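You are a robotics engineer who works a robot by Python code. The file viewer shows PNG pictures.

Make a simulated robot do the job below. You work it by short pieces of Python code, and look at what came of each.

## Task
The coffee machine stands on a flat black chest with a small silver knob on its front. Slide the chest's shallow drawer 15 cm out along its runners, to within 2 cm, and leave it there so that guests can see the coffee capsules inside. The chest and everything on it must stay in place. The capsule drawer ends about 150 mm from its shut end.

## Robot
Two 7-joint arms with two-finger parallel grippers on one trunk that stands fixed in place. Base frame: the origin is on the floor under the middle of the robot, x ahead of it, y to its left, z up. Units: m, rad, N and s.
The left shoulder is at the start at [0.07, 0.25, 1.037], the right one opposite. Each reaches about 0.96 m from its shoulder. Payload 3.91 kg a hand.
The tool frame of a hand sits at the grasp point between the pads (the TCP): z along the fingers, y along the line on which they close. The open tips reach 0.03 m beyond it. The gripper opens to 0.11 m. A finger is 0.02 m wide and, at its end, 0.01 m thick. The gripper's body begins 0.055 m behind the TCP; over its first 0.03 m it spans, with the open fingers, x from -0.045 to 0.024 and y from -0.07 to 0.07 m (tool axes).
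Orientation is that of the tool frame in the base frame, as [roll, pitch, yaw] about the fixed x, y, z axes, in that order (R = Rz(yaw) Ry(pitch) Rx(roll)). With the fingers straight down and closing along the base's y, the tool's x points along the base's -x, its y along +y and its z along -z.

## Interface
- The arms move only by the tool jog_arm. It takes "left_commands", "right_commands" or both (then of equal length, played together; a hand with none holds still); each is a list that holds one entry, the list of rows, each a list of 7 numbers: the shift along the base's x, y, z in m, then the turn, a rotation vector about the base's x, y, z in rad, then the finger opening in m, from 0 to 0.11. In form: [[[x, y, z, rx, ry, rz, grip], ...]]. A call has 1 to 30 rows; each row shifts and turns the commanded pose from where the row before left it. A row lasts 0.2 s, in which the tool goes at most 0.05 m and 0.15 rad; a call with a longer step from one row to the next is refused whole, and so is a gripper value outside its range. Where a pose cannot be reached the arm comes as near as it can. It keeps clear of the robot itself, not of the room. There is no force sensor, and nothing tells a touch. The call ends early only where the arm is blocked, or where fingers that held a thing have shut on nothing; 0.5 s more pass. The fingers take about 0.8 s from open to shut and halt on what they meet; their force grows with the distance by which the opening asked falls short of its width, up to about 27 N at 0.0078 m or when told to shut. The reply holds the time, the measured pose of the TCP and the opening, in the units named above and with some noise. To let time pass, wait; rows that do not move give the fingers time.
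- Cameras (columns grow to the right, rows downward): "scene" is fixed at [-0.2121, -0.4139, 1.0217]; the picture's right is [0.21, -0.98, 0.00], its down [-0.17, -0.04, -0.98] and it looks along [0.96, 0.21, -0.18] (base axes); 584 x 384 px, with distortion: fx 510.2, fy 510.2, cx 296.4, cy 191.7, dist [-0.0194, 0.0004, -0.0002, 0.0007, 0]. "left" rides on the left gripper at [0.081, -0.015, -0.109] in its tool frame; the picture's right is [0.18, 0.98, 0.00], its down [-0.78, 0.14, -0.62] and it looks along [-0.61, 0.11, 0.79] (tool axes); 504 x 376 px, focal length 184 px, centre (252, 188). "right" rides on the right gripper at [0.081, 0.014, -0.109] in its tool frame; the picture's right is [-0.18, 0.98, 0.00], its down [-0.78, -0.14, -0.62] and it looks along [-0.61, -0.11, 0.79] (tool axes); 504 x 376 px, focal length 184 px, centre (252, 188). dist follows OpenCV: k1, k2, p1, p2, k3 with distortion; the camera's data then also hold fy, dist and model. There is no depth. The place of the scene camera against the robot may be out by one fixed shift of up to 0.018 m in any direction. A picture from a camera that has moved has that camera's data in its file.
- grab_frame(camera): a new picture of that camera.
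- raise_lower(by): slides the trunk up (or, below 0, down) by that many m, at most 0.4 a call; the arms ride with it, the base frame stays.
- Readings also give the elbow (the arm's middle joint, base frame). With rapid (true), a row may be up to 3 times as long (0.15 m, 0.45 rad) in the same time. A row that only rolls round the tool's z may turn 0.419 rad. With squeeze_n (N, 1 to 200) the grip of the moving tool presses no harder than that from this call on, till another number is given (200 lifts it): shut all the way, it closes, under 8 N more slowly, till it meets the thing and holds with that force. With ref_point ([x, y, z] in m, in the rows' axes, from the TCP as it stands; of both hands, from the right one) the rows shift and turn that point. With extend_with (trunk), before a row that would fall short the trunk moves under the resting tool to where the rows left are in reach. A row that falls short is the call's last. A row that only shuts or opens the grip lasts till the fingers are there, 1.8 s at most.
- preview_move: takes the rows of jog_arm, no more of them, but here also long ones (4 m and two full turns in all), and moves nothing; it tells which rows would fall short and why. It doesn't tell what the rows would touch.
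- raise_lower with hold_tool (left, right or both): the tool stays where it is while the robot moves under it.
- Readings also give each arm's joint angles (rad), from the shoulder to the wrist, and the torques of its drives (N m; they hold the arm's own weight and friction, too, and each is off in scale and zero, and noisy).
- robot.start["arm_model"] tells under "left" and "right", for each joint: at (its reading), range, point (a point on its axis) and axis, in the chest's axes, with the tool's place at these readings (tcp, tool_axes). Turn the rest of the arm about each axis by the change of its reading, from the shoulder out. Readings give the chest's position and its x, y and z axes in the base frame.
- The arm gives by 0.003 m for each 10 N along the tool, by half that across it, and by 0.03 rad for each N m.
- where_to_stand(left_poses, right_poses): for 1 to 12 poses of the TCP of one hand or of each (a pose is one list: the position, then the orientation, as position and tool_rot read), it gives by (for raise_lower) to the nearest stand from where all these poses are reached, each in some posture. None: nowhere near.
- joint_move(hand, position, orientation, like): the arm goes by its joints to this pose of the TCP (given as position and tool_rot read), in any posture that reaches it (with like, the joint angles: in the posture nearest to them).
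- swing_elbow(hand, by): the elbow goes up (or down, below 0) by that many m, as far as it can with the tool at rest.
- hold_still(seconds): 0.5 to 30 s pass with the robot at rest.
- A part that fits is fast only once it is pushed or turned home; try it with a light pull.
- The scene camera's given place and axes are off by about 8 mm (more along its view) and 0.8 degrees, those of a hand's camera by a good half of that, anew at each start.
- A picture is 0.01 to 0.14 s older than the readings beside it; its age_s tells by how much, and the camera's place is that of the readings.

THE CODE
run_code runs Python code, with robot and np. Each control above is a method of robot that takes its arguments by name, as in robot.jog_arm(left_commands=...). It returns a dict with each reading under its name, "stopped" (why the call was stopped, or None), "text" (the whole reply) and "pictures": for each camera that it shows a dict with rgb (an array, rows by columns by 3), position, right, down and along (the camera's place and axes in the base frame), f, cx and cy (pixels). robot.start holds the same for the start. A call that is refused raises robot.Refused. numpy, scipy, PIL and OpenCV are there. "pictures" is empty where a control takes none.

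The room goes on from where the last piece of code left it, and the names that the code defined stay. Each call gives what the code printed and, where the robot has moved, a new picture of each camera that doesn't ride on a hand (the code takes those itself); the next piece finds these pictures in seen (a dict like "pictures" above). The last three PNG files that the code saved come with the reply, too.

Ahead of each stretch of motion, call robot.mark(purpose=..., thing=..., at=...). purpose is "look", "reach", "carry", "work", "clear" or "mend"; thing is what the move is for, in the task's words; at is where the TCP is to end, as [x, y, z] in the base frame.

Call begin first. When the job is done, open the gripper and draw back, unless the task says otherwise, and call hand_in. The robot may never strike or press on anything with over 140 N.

Request:
begin()

```text
The code runs in /workdir/runs/start0.
time: 0.0
left_position: [0.667, -0.0009, 1.0086]
left_tool_rot: [3.139, -0.001, 3.141]
left_opening: 0.1098
left_joint angles: [1.569, 0.106, -1.086, 1.166, 1.363, -2.012, 1.012]
left_joint torques: [38.64, -0.13, 8.07, 1.3, -0.01, 0.12, 0.05]
left_elbow: [0.4711, 0.2747, 1.0444]
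right_position: [0.3127, -0.3912, 0.9688]
right_tool_rot: [3.14, -0.001, 3.14]
right_opening: 0.1101
right_joint angles: [0.41, 2.098, -0.202, 2.44, 2.075, -1.365, 0.653]
right_joint torques: [3.97, 13.27, 6.02, -4.14, 0.04, 0.12, 0.01]
right_elbow: [0.0105, -0.5989, 1.2267]
trunk travel left (down, up): [-0.472, 0.468]
chest position: [0.0033, -0.0006, 1.0369]
chest axes: [[1.0, 0.0002, -0.0031], [-0.0002, 1.0, 0.0016], [0.0031, -0.0016, 1.0]]
at 0 s; pictures: scene
```

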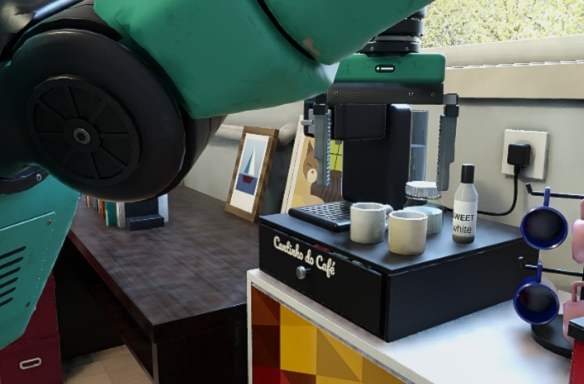

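```python
from PIL import Image
import json
print(robot.start.keys())
print(robot.start['text'])
print(robot.start['arm_model'])
def save(p,name,s=2):
    im=Image.fromarray(np.asarray(p['rgb']).astype(np.uint8))
    im=im.resize((im.width*s,im.height*s),Image.LANCZOS); im.save(name)
P0={}
for c in ['scene','left','right']:
    r=robot.grab_frame(camera=c)
    p=r['pictures'][c]; P0[c]=p
    print(c,{k:v for k,v in p.items() if k!='rgb'})
    save(p,c+'0.png',3 if c!='scene' else 2)
```

```text
dict_keys(['stopped', 'text', 'time', 'left_position', 'left_tool_rot', 'left_opening', 'left_joint angles', 'left_joint torques', 'left_elbow', 'right_position', 'right_tool_rot', 'right_opening', 'right_joint angles', 'right_joint torques', 'right_elbow', 'trunk travel left (down, up)', 'chest position', 'chest axes', 'pictures', 'arm_model'])
time: 0.0
left_position: [0.667, -0.0009, 1.0086]
left_tool_rot: [3.139, -0.001, 3.141]
left_opening: 0.1098
left_joint angles: [1.569, 0.106, -1.086, 1.166, 1.363, -2.012, 1.012]
left_joint torques: [38.64, -0.13, 8.07, 1.3, -0.01, 0.12, 0.05]
left_elbow: [0.4711, 0.2747, 1.0444]
right_position: [0.3127, -0.3912, 0.9688]
right_tool_rot: [3.14, -0.001, 3.14]
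right_opening: 0.1101
right_joint angles: [0.41, 2.098, -0.202, 2.44, 2.075, -1.365, 0.653]
right_joint torques: [3.97, 13.27, 6.02, -4.14, 0.04, 0.12, 0.01]
right_elbow: [0.0105, -0.5989, 1.2267]
trunk travel left (down, up): [-0.472, 0.468]
chest position: [0.0033, -0.0006, 1.0369]
chest axes: [[1.0, 0.0002, -0.0031], [-0.0002, 1.0, 0.0016], [0.0031, -0.0016, 1.0]]
{'left': {'at': [1.56992, 0.10734, -1.0849, 1.16623, 1.36328, -2.01254, 1.01177], 'range': [[-1.15192, 2.96706], [-0.40143, 2.56563], [-2.56563, 2.56563], [0.03491, 2.51327], [-2.86234, 2.86234], [-2.00713, 2.00713], [-3.00197, 3.00197]], 'point': [[0.0667, 0.176, 0.0003], [0.0667, 0.2516, 0.0001], [0.1861, 0.2645, 0.0004], [0.4663, 0.2769, 0.0103], [0.5404, 0.1952, 0.0578], [0.6605, 0.0026, 0.1664], [0.6608, 0.0025, 0.1114]], 'axis': [[0.0, -1.0, 0.0016], [-0.0022, 0.0016, 1.0], [-0.9943, -0.1071, -0.0021], [0.052, -0.4657, -0.8834], [-0.4774, 0.7654, -0.4316], [-0.8476, -0.5306, -0.0034], [-0.0052, 0.002, 1.0]], 'slides': [False, False, False, False, False, False, False], 'tcp': [0.6615, 0.0022, -0.0236], 'tool_axes': [[-1.0, -0.0003, -0.0052], [-0.0003, 1.0, -0.002], [0.0052, -0.002, -1.0]]}, 'right': {'at': [0.41068, 2.09841, -0.20228, 2.44049, 2.07485, -1.36537, 0.6531], 'range': [[-1.15192, 2.96706], [-0.40143, 2.56563], [-2.56563, 2.56563], [0.03491, 2.51327], [-2.86234, 2.86234], [-2.00713, 2.00713], [-3.00197, 3.00197]], 'point': [[0.0667, -0.1728, 0.0008], [0.0667, -0.2484, 0.0009], [0.0424, -0.352, 0.0564], [0.0051, -0.5957, 0.1906], [0.1094, -0.538, 0.1762], [0.3052, -0.3884, 0.1255], [0.3055, -0.3885, 0.0705]], 'axis': [[0.0, -1.0, 0.0016], [-0.9156, -0.0006, -0.4021], [-0.2024, -0.8633, 0.4623], [-0.1563, 0.4945, 0.855], [0.7783, 0.5947, -0.2017], [0.608, -0.7939, 0.0055], [0.0053, -0.0028, -1.0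]], 'slides': [False, False, False, False, False, False, False], 'tcp': [0.3062, -0.3889, -0.0645], 'tool_axes': [[-1.0, -0.0005, -0.0053], [-0.0005, 1.0, -0.0029], [0.0053, -0.0028, -1.0]]}}
scene {'position': array([-0.2121, -0.4139,  1.0217]), 'right': array([ 0.2103, -0.9776,  0.    ]), 'down': array([-0.1742, -0.0375, -0.984 ]), 'along': array([ 0.962 ,  0.207 , -0.1782]), 'f': 510.2, 'cx': 296.4, 'cy': 191.7, 'fy': 510.2, 'dist': array([-0.0194,  0.0004, -0.0002,  0.0007,  0.    ]), 'model': 'radial', 'age_s': 0.062}
left {'position': array([ 0.5876, -0.0143,  1.1194]), 'right': array([-0.1792,  0.9838,  0.0014]), 'down': array([0.777 , 0.1406, 0.6136]), 'along': array([ 0.6035,  0.1111, -0.7896]), 'f': 183.8, 'cx': 252.0, 'cy': 188.0, 'age_s': 0.041}
right {'position': array([ 0.2311, -0.376 ,  1.0779]), 'right': array([ 1.782e-01,  9.840e-01, -9.000e-04]), 'down': array([ 0.7766, -0.1401,  0.6142]), 'along': array([ 0.6042, -0.1101, -0.7892]), 'f': 183.8, 'cx': 252.0, 'cy': 188.0, 'age_s': 0.018}
at 0 s; pictures: scene0.png, left0.png, right0.png
```

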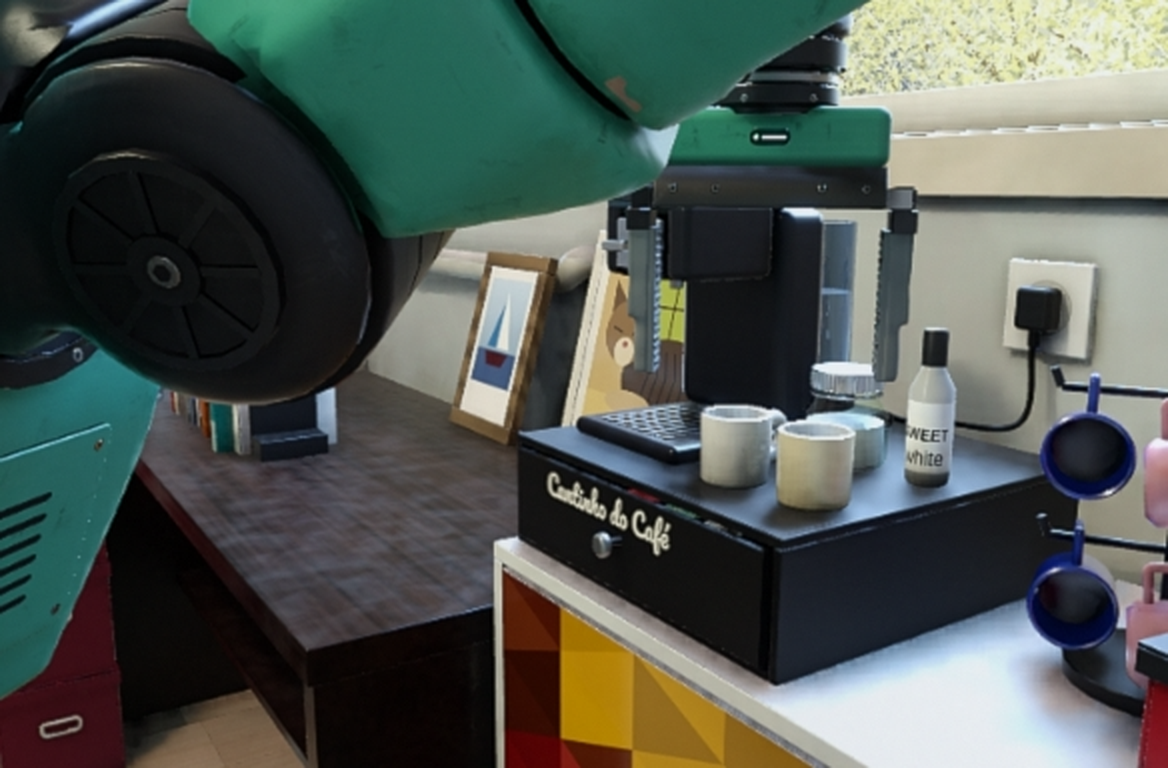

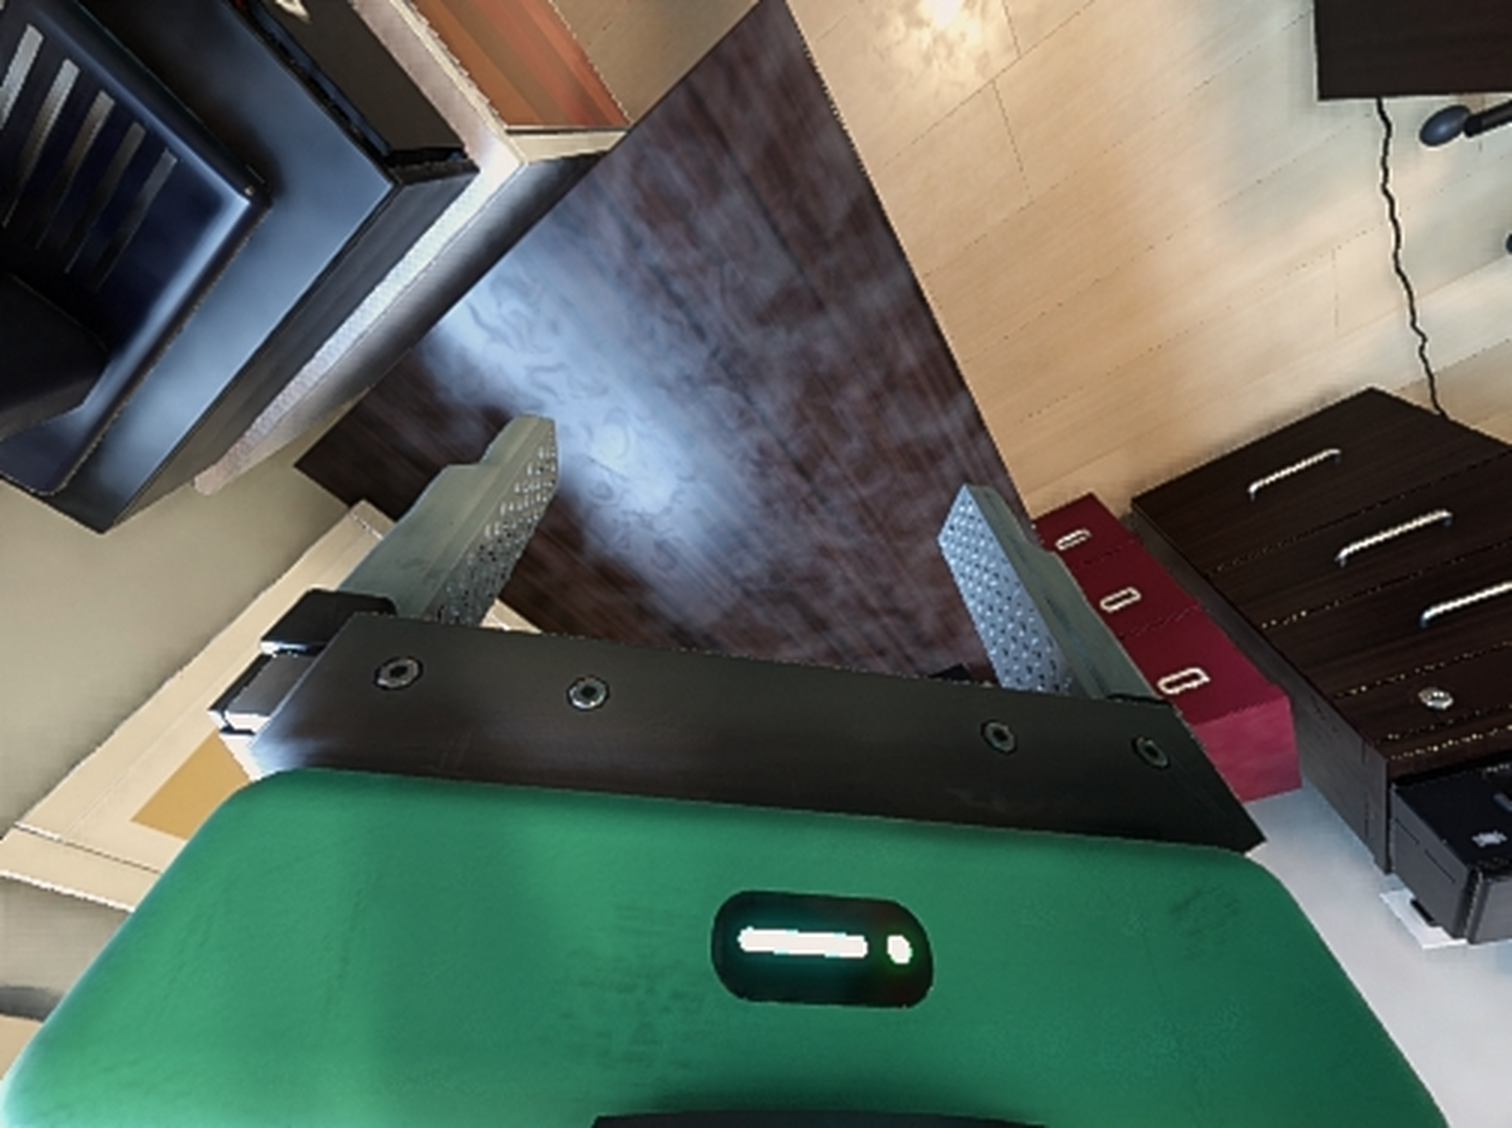

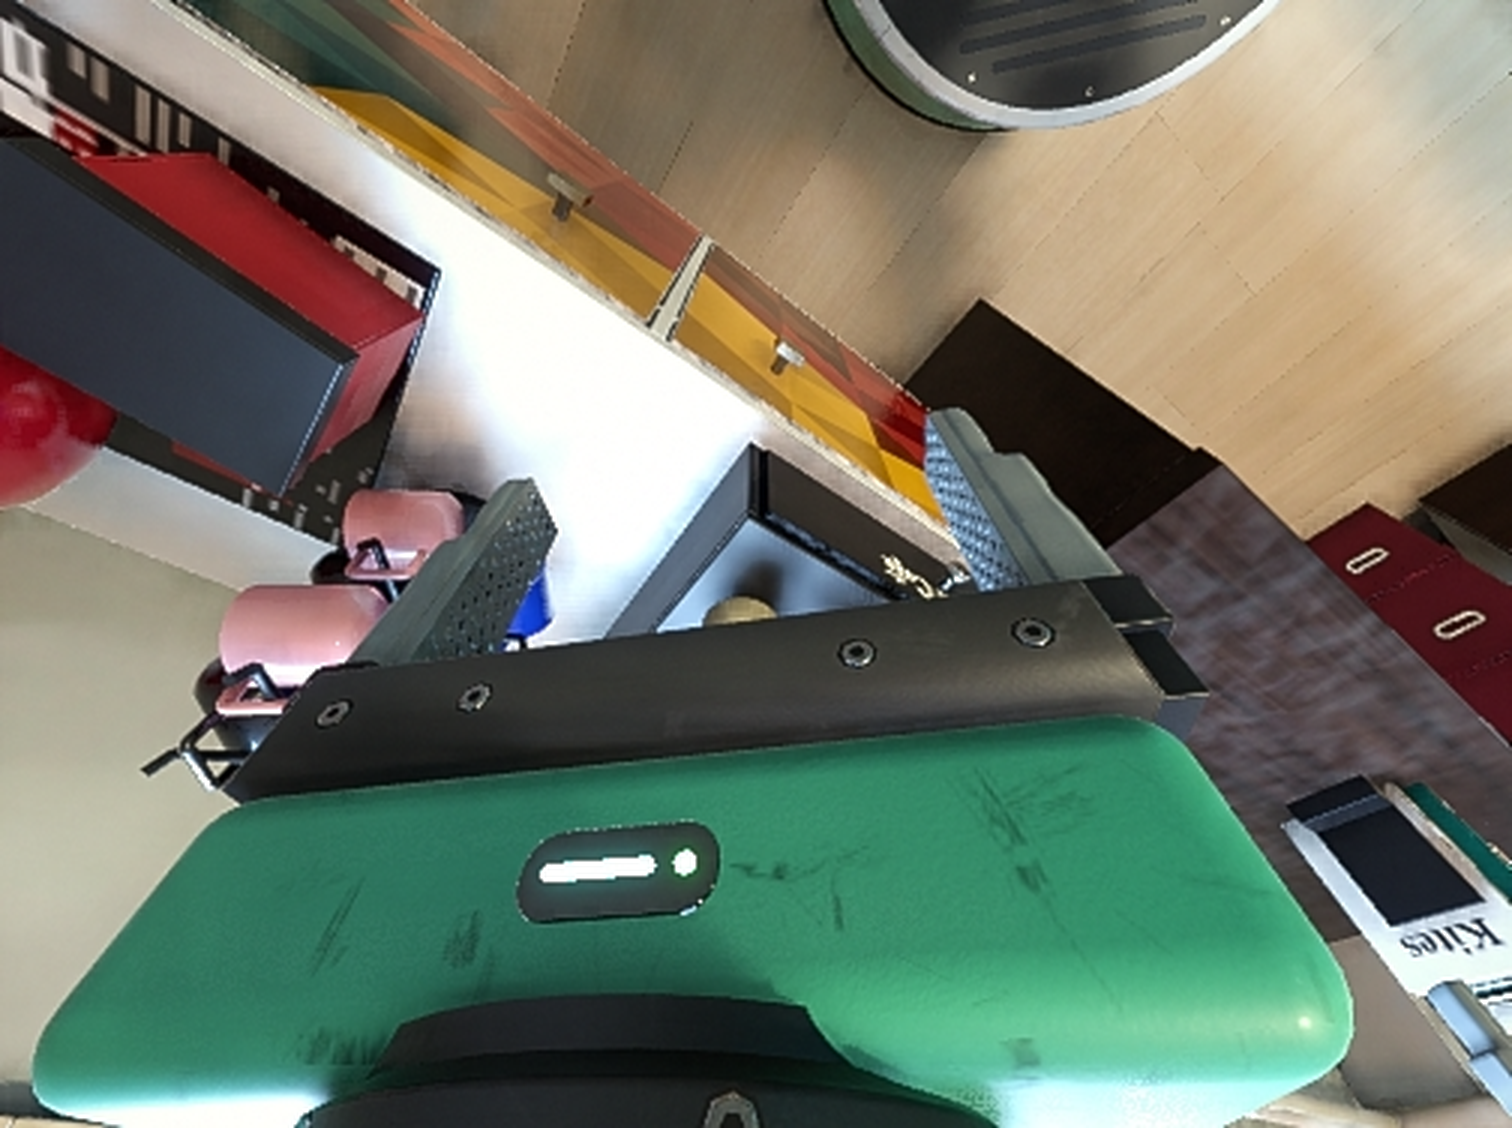

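```python
import cv2
from PIL import ImageDraw
def crop(p,box,name,s=8,gam=1.0,grid=10,pts=None):
    a=np.asarray(p['rgb']).astype(float)/255
    a=(a**gam*255).astype(np.uint8)
    im=Image.fromarray(a).crop(box); im=im.resize((im.width*s,im.height*s),Image.BICUBIC)
    d=ImageDraw.Draw(im)
    for x in range((box[0]//grid+1)*grid,box[2],grid):
        X=(x+0.5-box[0])*s; d.line([X,0,X,8],fill=(255,255,0)); d.text((X+2,8),str(x),fill=(255,255,0))
    for y in range((box[1]//grid+1)*grid,box[3],grid):
        Y=(y+0.5-box[1])*s; d.line([0,Y,8,Y],fill=(255,255,0)); d.text((10,Y-5),str(y),fill=(255,255,0))
    for x in range((box[0]//grid+1)*grid,box[2],grid):
      for y in range((box[1]//grid+1)*grid,box[3],grid):
        X=(x+0.5-box[0])*s;Y=(y+0.5-box[1])*s; d.ellipse([X-1,Y-1,X+1,Y+1],fill=(255,255,0))
    if pts is not None:
        for (x,y) in pts:
            X=(x+0.5-box[0])*s;Y=(y+0.5-box[1])*s; d.line([X-6,Y,X+6,Y],fill=(255,0,0)); d.line([X,Y-6,X,Y+6],fill=(255,0,0))
    im.save(name)
crop(P0['scene'],(240,195,410,355),'a.png',7,0.6)
crop(P0['right'],(200,125,340,220),'b.png',9,0.6)
crop(P0['left'],(60,0,220,100),'c.png',8,0.6)
```

```text
at 0 s; pictures: a.png, b.png, c.png
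```

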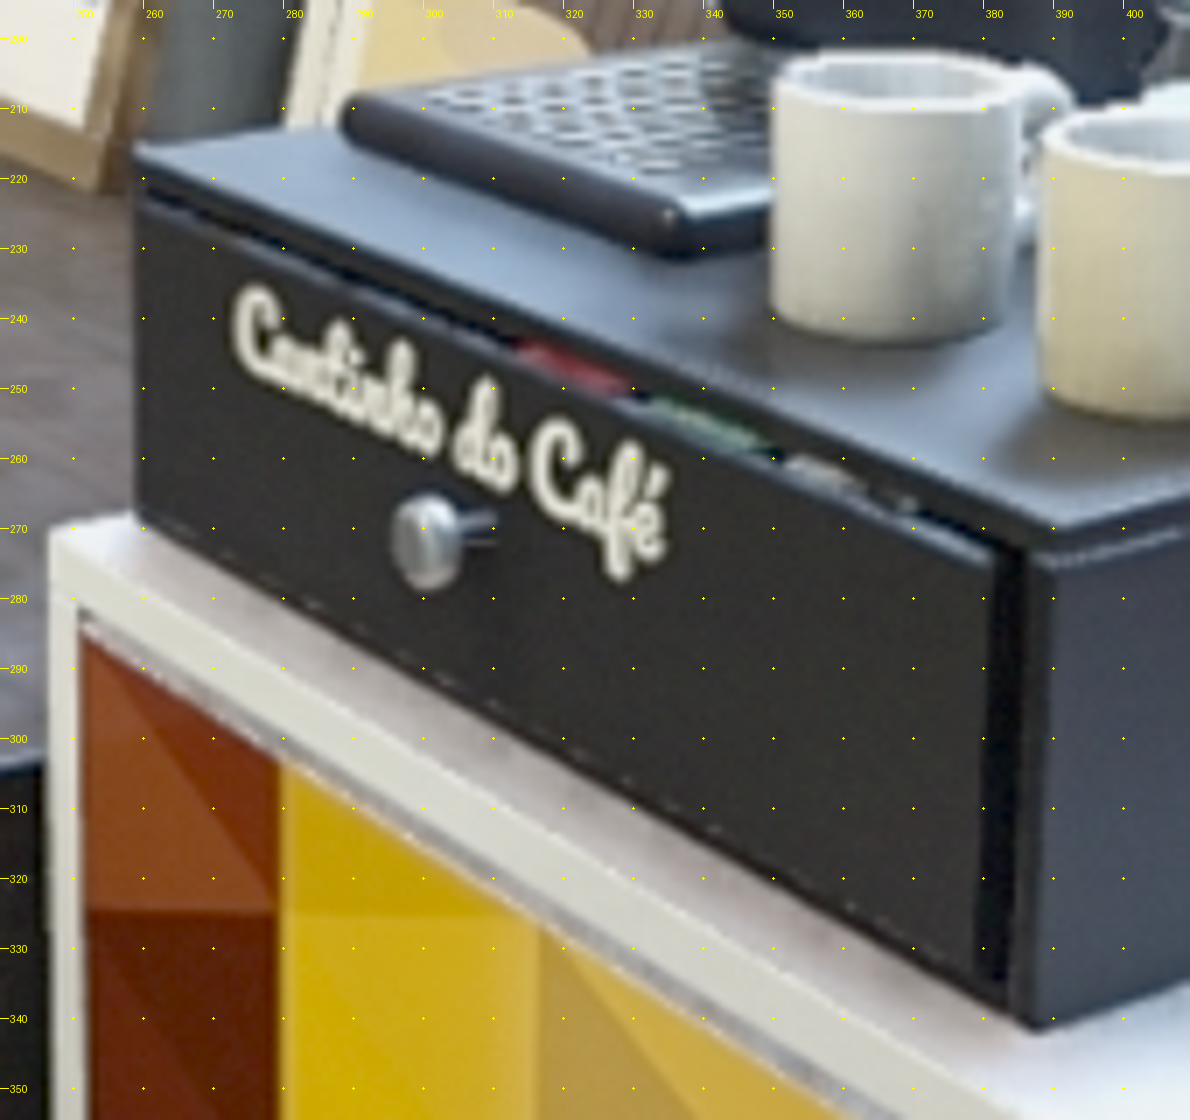

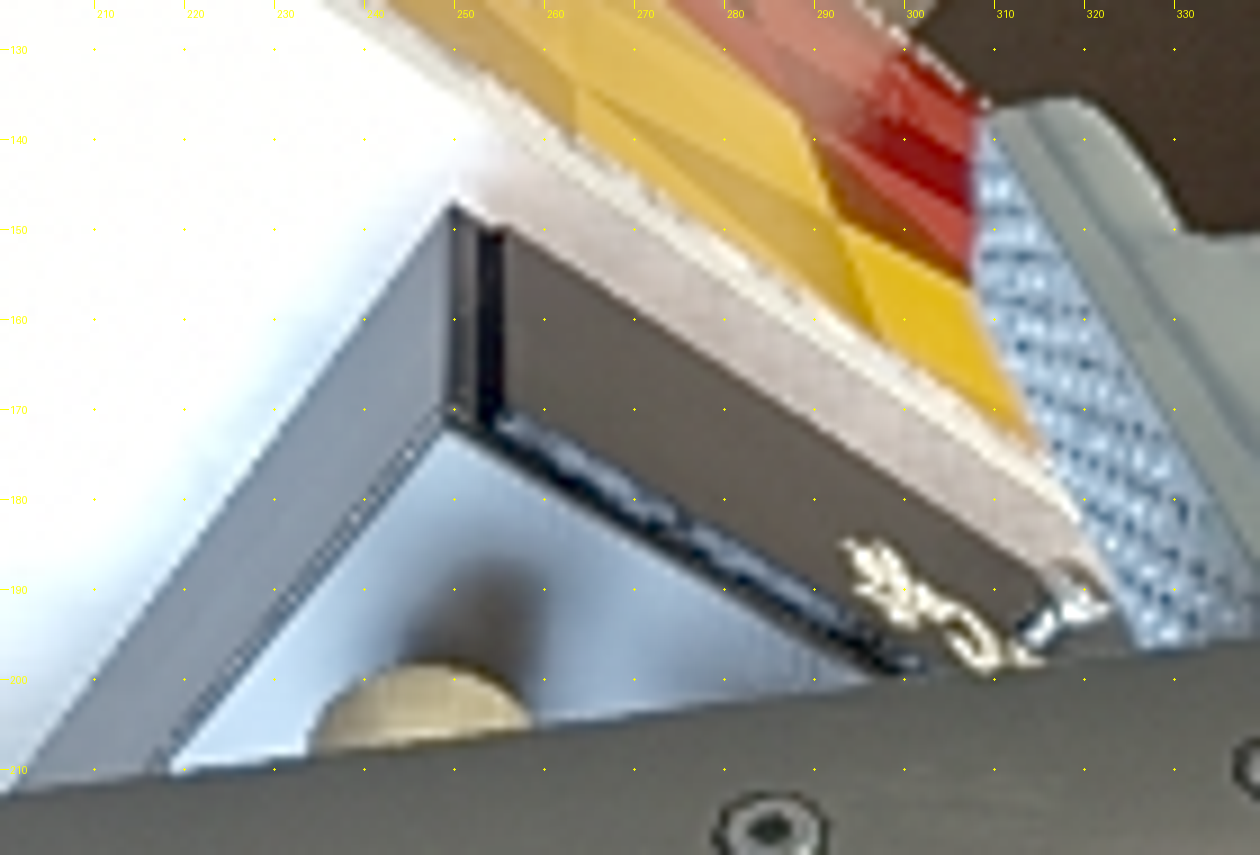

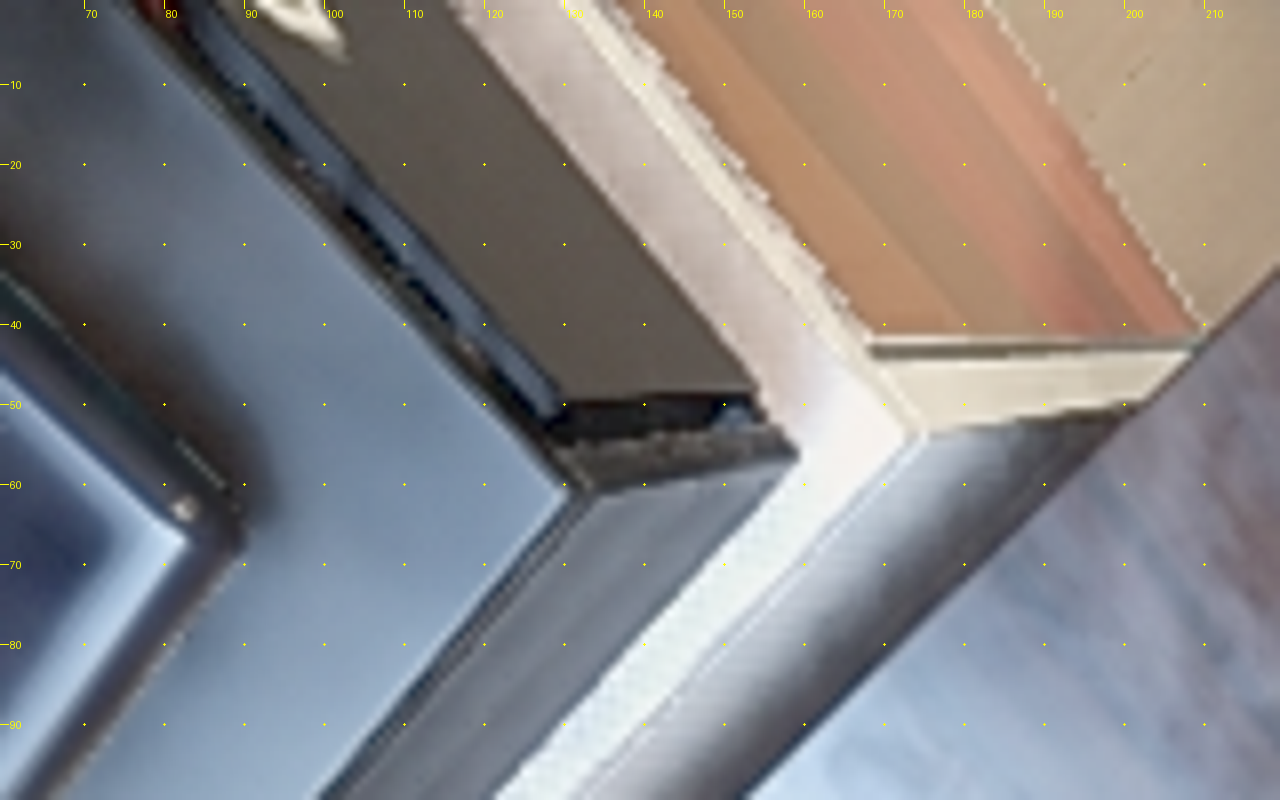

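```python
np.set_printoptions(precision=4,suppress=True)
def ray(p,uv):
    x=(uv[0]-p['cx'])/p['f']; y=(uv[1]-p['cy'])/p.get('fy',p['f'])
    if 'dist' in p:
        K=np.array([[p['f'],0,p['cx']],[0,p['fy'],p['cy']],[0,0,1]])
        x,y=cv2.undistortPoints(np.array([[uv]],float),K,np.array(p['dist']))[0,0]
    d=p['right']*x+p['down']*y+p['along']; return np.array(p['position']),d/np.linalg.norm(d)
def proj(p,X):
    v=np.array(X)-p['position']; c=np.array([v@p['right'],v@p['down'],v@p['along']])
    if 'dist' in p:
        K=np.array([[p['f'],0,p['cx']],[0,p['fy'],p['cy']],[0,0,1]])
        return cv2.projectPoints(c[None],np.zeros(3),np.zeros(3),K,np.array(p['dist']))[0][0,0]
    return np.array([p['cx']+p['f']*c[0]/c[2],p['cy']+p['f']*c[1]/c[2]])
def tri(obs):
    A=np.zeros((3,3));b=np.zeros(3);R=[]
    for p,uv in obs:
        o,d=ray(p,uv);M=np.eye(3)-np.outer(d,d);A+=M;b+=M@o;R.append((o,M))
    X=np.linalg.solve(A,b); return X,[round(float(np.linalg.norm(M@(X-o))),4) for o,M in R]
def onz(p,uv,z):
    o,d=ray(p,uv); return o+d*(z-o[2])/d[2]
S,L,Rr=P0['scene'],P0['left'],P0['right']
pts={'RT':[(S,(389.5,270.3)),(Rr,(249.3,172.3))],'RB':[(S,(388,341.8)),(Rr,(249.8,147))],
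'LT':[(S,(258.7,215.7)),(L,(130.3,60.3))],'LB':[(S,(259,269)),(L,(159.3,56.3))],
'knob':[(S,(300.3,272)),(Rr,(319,190.5))],'stem':[(S,(309.5,269.5)),(Rr,(313.5,195.5))],
'cab':[(S,(246.7,270.7)),(L,(173.5,53.8))]}
T={}
for k,o in pts.items():
    T[k],e=tri(o);print(k,T[k],e)
d=T['LT']-T['RT'];print(np.degrees(np.arctan2(d[1],d[0])),np.linalg.norm(d))
d=T['LB']-T['RB'];print(np.degrees(np.arctan2(d[1],d[0])),np.linalg.norm(d))
def ang(p,a,b,z=0.85):
    d=onz(p,b,z)-onz(p,a,z);return np.degrees(np.arctan2(d[1],d[0]))
print('scene',ang(S,(389.5,270.3),(258.7,215.7)),ang(S,(388,341.8),(259,269)))
print('right',ang(Rr,(249.3,172.3),(296,200)),ang(Rr,(249.8,147),(314,188)),ang(Rr,(249.3,172.3),(218,210)),ang(Rr,(249.8,147),(201,212)))
print('left',ang(L,(74,0),(130.3,60.3)),ang(L,(115.3,0),(159.3,56.3)),ang(L,(130.3,60.3),(99,99)),ang(L,(159.3,56.3),(121,99)))
```

```text
RT [ 0.396  -0.4053  0.8168] [0.0056, 0.0056]
RB [ 0.3947 -0.4058  0.723 ] [0.0049, 0.0049]
LT [ 0.631  -0.1673  0.8216] [0.003, 0.003]
LB [ 0.6303 -0.1672  0.7237] [0.0034, 0.0034]
knob [ 0.502  -0.2719  0.7667] [0.0057, 0.0057]
stem [ 0.5132 -0.2837  0.768 ] [0.0056, 0.0056]
cab [ 0.6231 -0.145   0.7206] [0.002, 0.002]
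45.36531552622668 0.3344725302481326
45.37246717097616 0.3353251240860744
scene 43.53186058784956 45.20431997682115
right 44.412416042778624 45.02952758689245 -45.545124687417186 -45.35358948450814
left 46.39085246165278 43.37974889788885 -43.920489483388366 -44.357598249704616
at 0 s; pictures: none, as the robot has not moved
```

```python
from scipy.spatial.transform import Rotation as Ro
a=np.radians(45.1)
u=np.array([np.cos(a),np.sin(a),0]); n=np.array([-np.sin(a),np.cos(a),0]); ez=np.array([0,0,1.])
K=np.array([0.501,-0.272,0.767])
def Rt(t):
    t=np.radians(t); z=-n*np.cos(t)-ez*np.sin(t); y=u; x=np.cross(y,z); return Ro.from_matrix(np.c_[x,y,z])
st=robot.start
for h in ['left','right']:
  for t in [20,35,50]:
    R1=Rt(t); z=R1.as_matrix()[:,2]
    G=K-0.019*z; pre=G+0.06*n+0.0*ez
    p0=np.array(st[h+'_position']);R0=Ro.from_euler('xyz',st[h+'_tool_rot'])
    rows=[[*(pre-p0),*(R1*R0.inv()).as_rotvec(),0.05],[*(G-pre),0,0,0,0.05],[*(0.15*n),0,0,0,0.02],[*(0.05*n+0.03*ez),0,0,0,0.05]]
    r=robot.preview_move(**{h+'_commands':[[list(map(float,x)) for x in rows]]})
    print(h,t,r['text'])
```

```text
left 20 every row is in reach
left 35 every row is in reach
left 50 every row is in reach
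right 20 right hand would fall short: row 1, 2, 3, 4 (row 1: joint 4 at its end (1 is at the shoulder); short by 0.263 m and 1.274 rad; another posture of the arm reaches the last pose; with extend_with the robot looks for a place from which the rows are in reach)
right 35 right hand would fall short: row 1, 2, 3, 4 (row 1: joint 4 at its end (1 is at the shoulder); short by 0.251 m and 1.047 rad; the last pose is in reach with the trunk moved by 0.05 m; with extend_with the robot looks for a place from which the rows are in reach)
right 50 right hand would fall short: row 1, 2, 3, 4 (row 1: joint 4 at its end (1 is at the shoulder); short by 0.235 m and 0.838 rad; another posture of the arm reaches the last pose; with extend_with the robot looks for a place from which the rows are in reach)
at 0 s; pictures: scene
```

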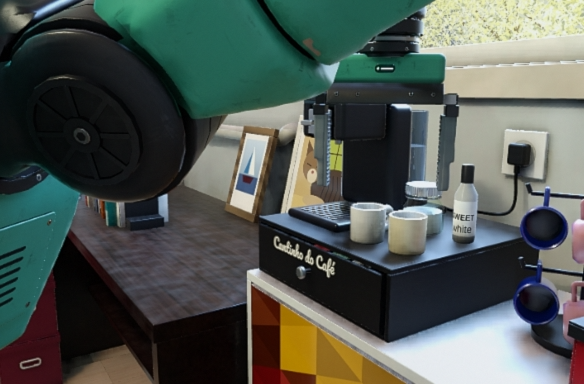

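```python
R1=Rt(30); tz=R1.as_matrix()[:,2]
cmd={'p':np.array(st['left_position']),'R':Ro.from_euler('xyz',st['left_tool_rot']),'g':0.11}
def plan(p1,R,g,N,ctrl=None):
    p0,R0,g0=cmd['p'],cmd['R'],cmd['g']; rv=(R*R0.inv()).as_rotvec()
    c=(p0+p1)/2 if ctrl is None else ctrl
    rows=[];pp=p0;sp=0
    for i in range(1,N+1):
        x=i/N; s=3*x*x-2*x**3
        p=(1-s)**2*p0+2*s*(1-s)*c+s*s*p1
        rows.append([*map(float,p-pp),*map(float,rv*(s-sp)),float(g0+(g-g0)*s)]);pp=p;sp=s
    return rows
def go(rows,**kw):
    r=robot.jog_arm(left_commands=[rows],**kw)
    for x in rows:
        cmd['p']=cmd['p']+np.array(x[:3]);cmd['R']=Ro.from_rotvec(x[3:6])*cmd['R'];cmd['g']=x[6]
    print(r['stopped'],r['text']);return r
pre=K+0.075*n+0.022*ez
rows=plan(pre,R1,0.05,15,ctrl=K+0.14*n+0.07*u+0.08*ez)
print(np.linalg.norm(np.array(rows)[:,:3],axis=1).max(),np.linalg.norm(np.array(rows)[:,3:6],axis=1).max())
pv=robot.preview_move(left_commands=[rows]);print(pv['text'])
if 'every row is in reach' in pv['text']:
    robot.mark(purpose='reach',thing='silver knob of the drawer',at=[float(x) for x in pre])
    r1=go(rows)
    P1={c:robot.grab_frame(camera=c)['pictures'][c] for c in ['scene','left','right']}
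    save(P1['left'],'a.png',3);save(P1['scene'],'b.png',2);save(P1['right'],'c.png',3)
```

```text
0.04258756545193827 0.12850588112757627
every row is in reach
None time: 4.1
left_position: [0.4478, -0.2185, 0.7906]
left_tool_rot: [-3.137, 1.048, 2.358]
left_opening: 0.0503
left_joint angles: [1.276, 0.044, -1.756, 1.965, 0.188, -1.194, 1.422]
left_joint torques: [27.45, -3.98, 10.24, 3.1, -0.73, 0.15, 0.06]
left_elbow: [0.4512, 0.2478, 0.9209]
right_position: [0.3126, -0.3914, 0.9688]
right_tool_rot: [3.138, -0.001, 3.14]
right_opening: 0.1101
right_joint angles: [0.405, 2.098, -0.199, 2.438, 2.077, -1.365, 0.653]
right_joint torques: [4.16, 13.22, 6.17, -4.15, 0.07, 0.09, -0.02]
right_elbow: [0.0087, -0.5979, 1.2261]
left joints allow a turn about the tool's z of: [2.094, -2.443]
trunk travel left (down, up): [-0.472, 0.468]
chest position: [0.0028, -0.0017, 1.0374]
chest axes: [[1.0, 0.0, -0.0025], [0.0, 1.0, 0.0019], [0.0025, -0.0019, 1.0]]
at 4 s; pictures: scene, a.png, b.png, c.png
```

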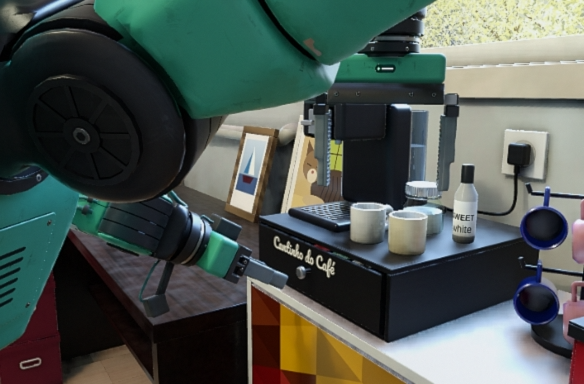

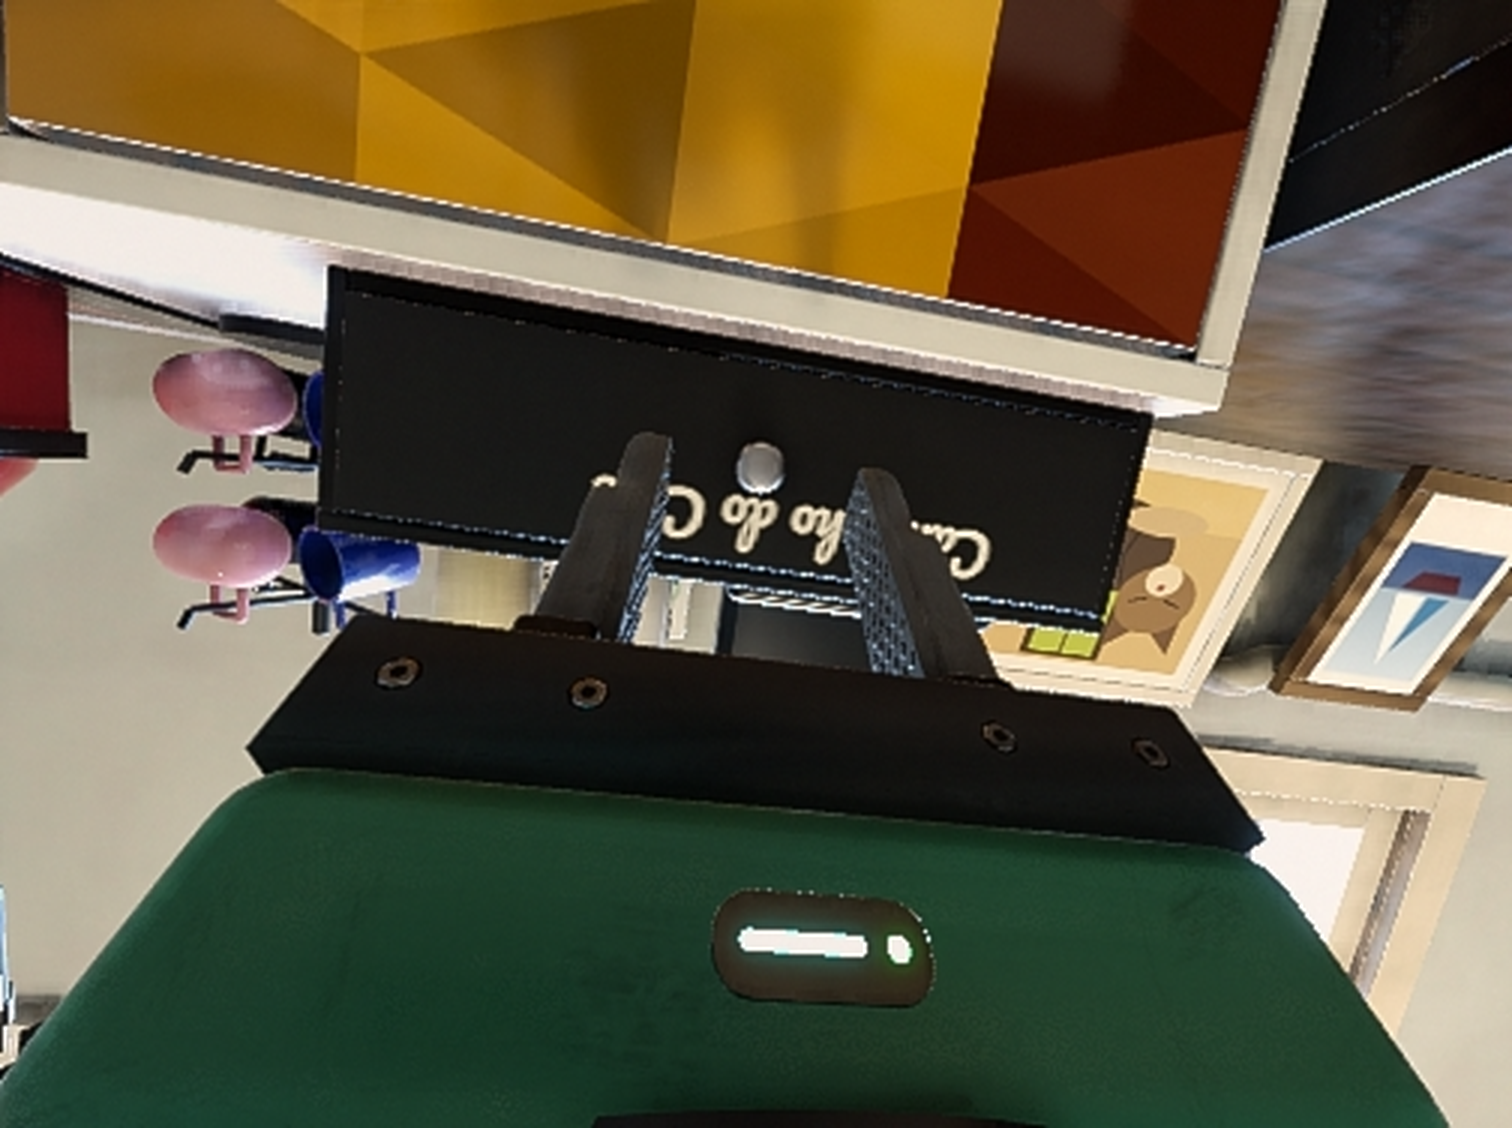

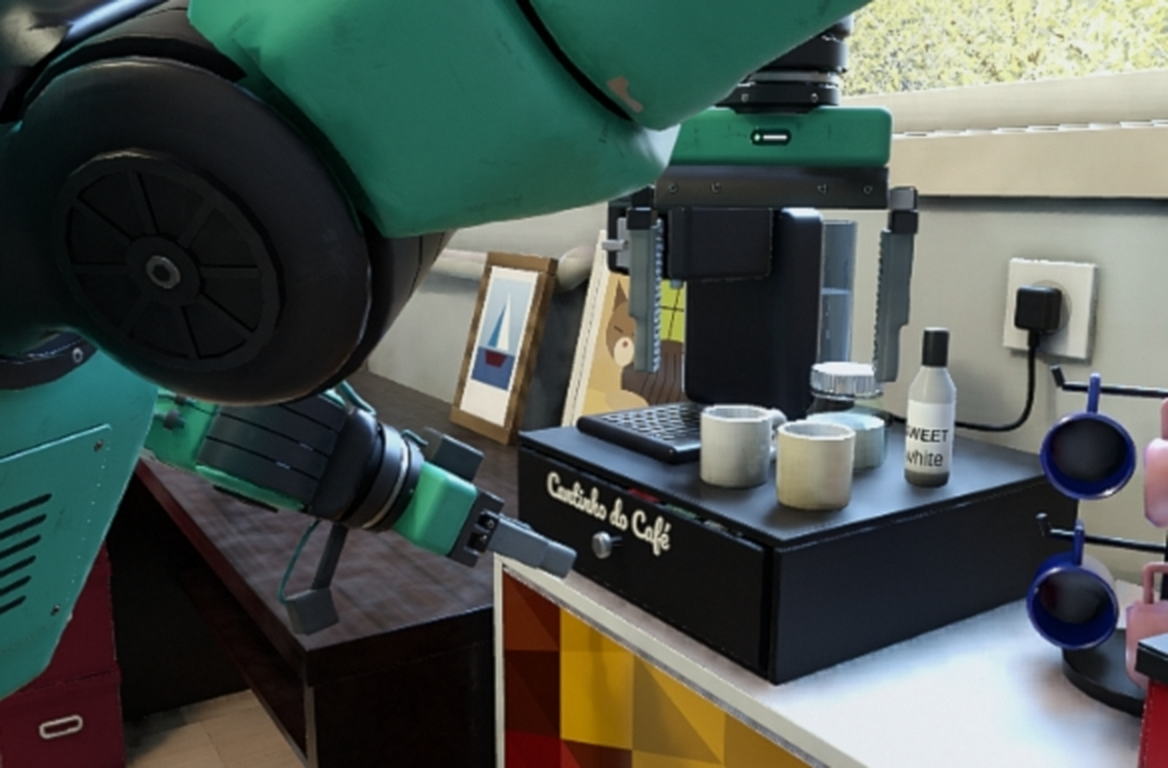

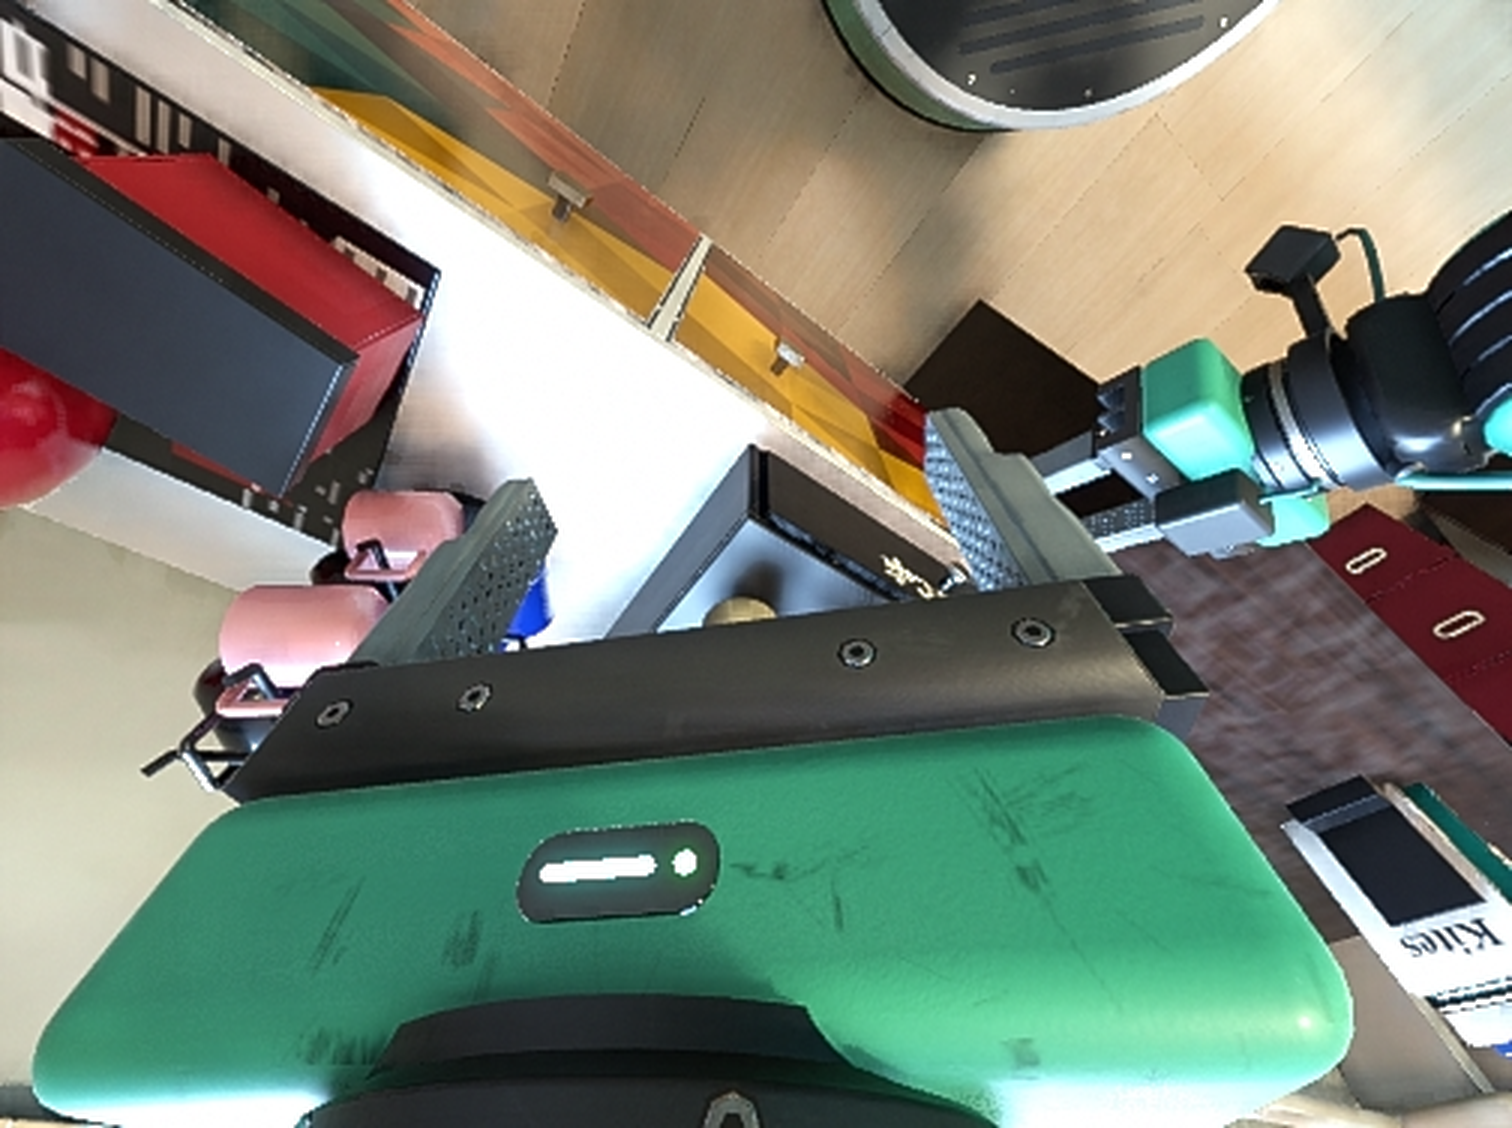

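```python
crop(P1['left'],(95,75,255,215),'a.png',8,0.55)
crop(P1['left'],(240,100,420,225),'b.png',8,0.55)
def toolpt(r,h,v): return np.array(r[h+'_position'])+Ro.from_euler('xyz',r[h+'_tool_rot']).apply(v)
tp=[proj(P1['scene'],toolpt(r1,'left',[x,y,0.03])) for x in(-.01,.01) for y in(-.035,-.025,.025)]
print(np.array(tp))
crop(P1['scene'],(220,240,330,305),'c.png',12,0.6,pts=tp)
print([proj(P1['left'],toolpt(r1,'left',[x,y,0.03])) for x in(-.01,.01) for y in(-.025,.025)])
print([proj(P1['scene'],toolpt(r1,'right',[x,y,0.03])) for x in(-.01,.01) for y in(-.055,.055)])
print([proj(P1['right'],toolpt(r1,'right',[x,y,0.03])) for x in(-.01,.01) for y in(-.055,.055)])
```

```text
[[291.167  273.7937]
 [287.3622 271.7863]
 [269.5912 262.4063]
 [285.0774 287.1097]
 [281.3321 284.9414]
 [263.8428 274.8119]]
[array([220.5335, 169.0003]), array([275.1785, 177.3035]), array([222.3453, 148.5935]), array([281.1502, 158.2459])]
[array([437.0215, 181.8077]), array([330.6558, 177.9668]), array([438.1028, 184.9377]), array([327.7986, 180.8237])]
[array([196.076 , 183.1458]), array([315.7204, 165.4983]), array([187.831 , 165.0169]), array([316.5353, 144.4402])]
at 4 s; pictures: a.png, b.png, c.png
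```

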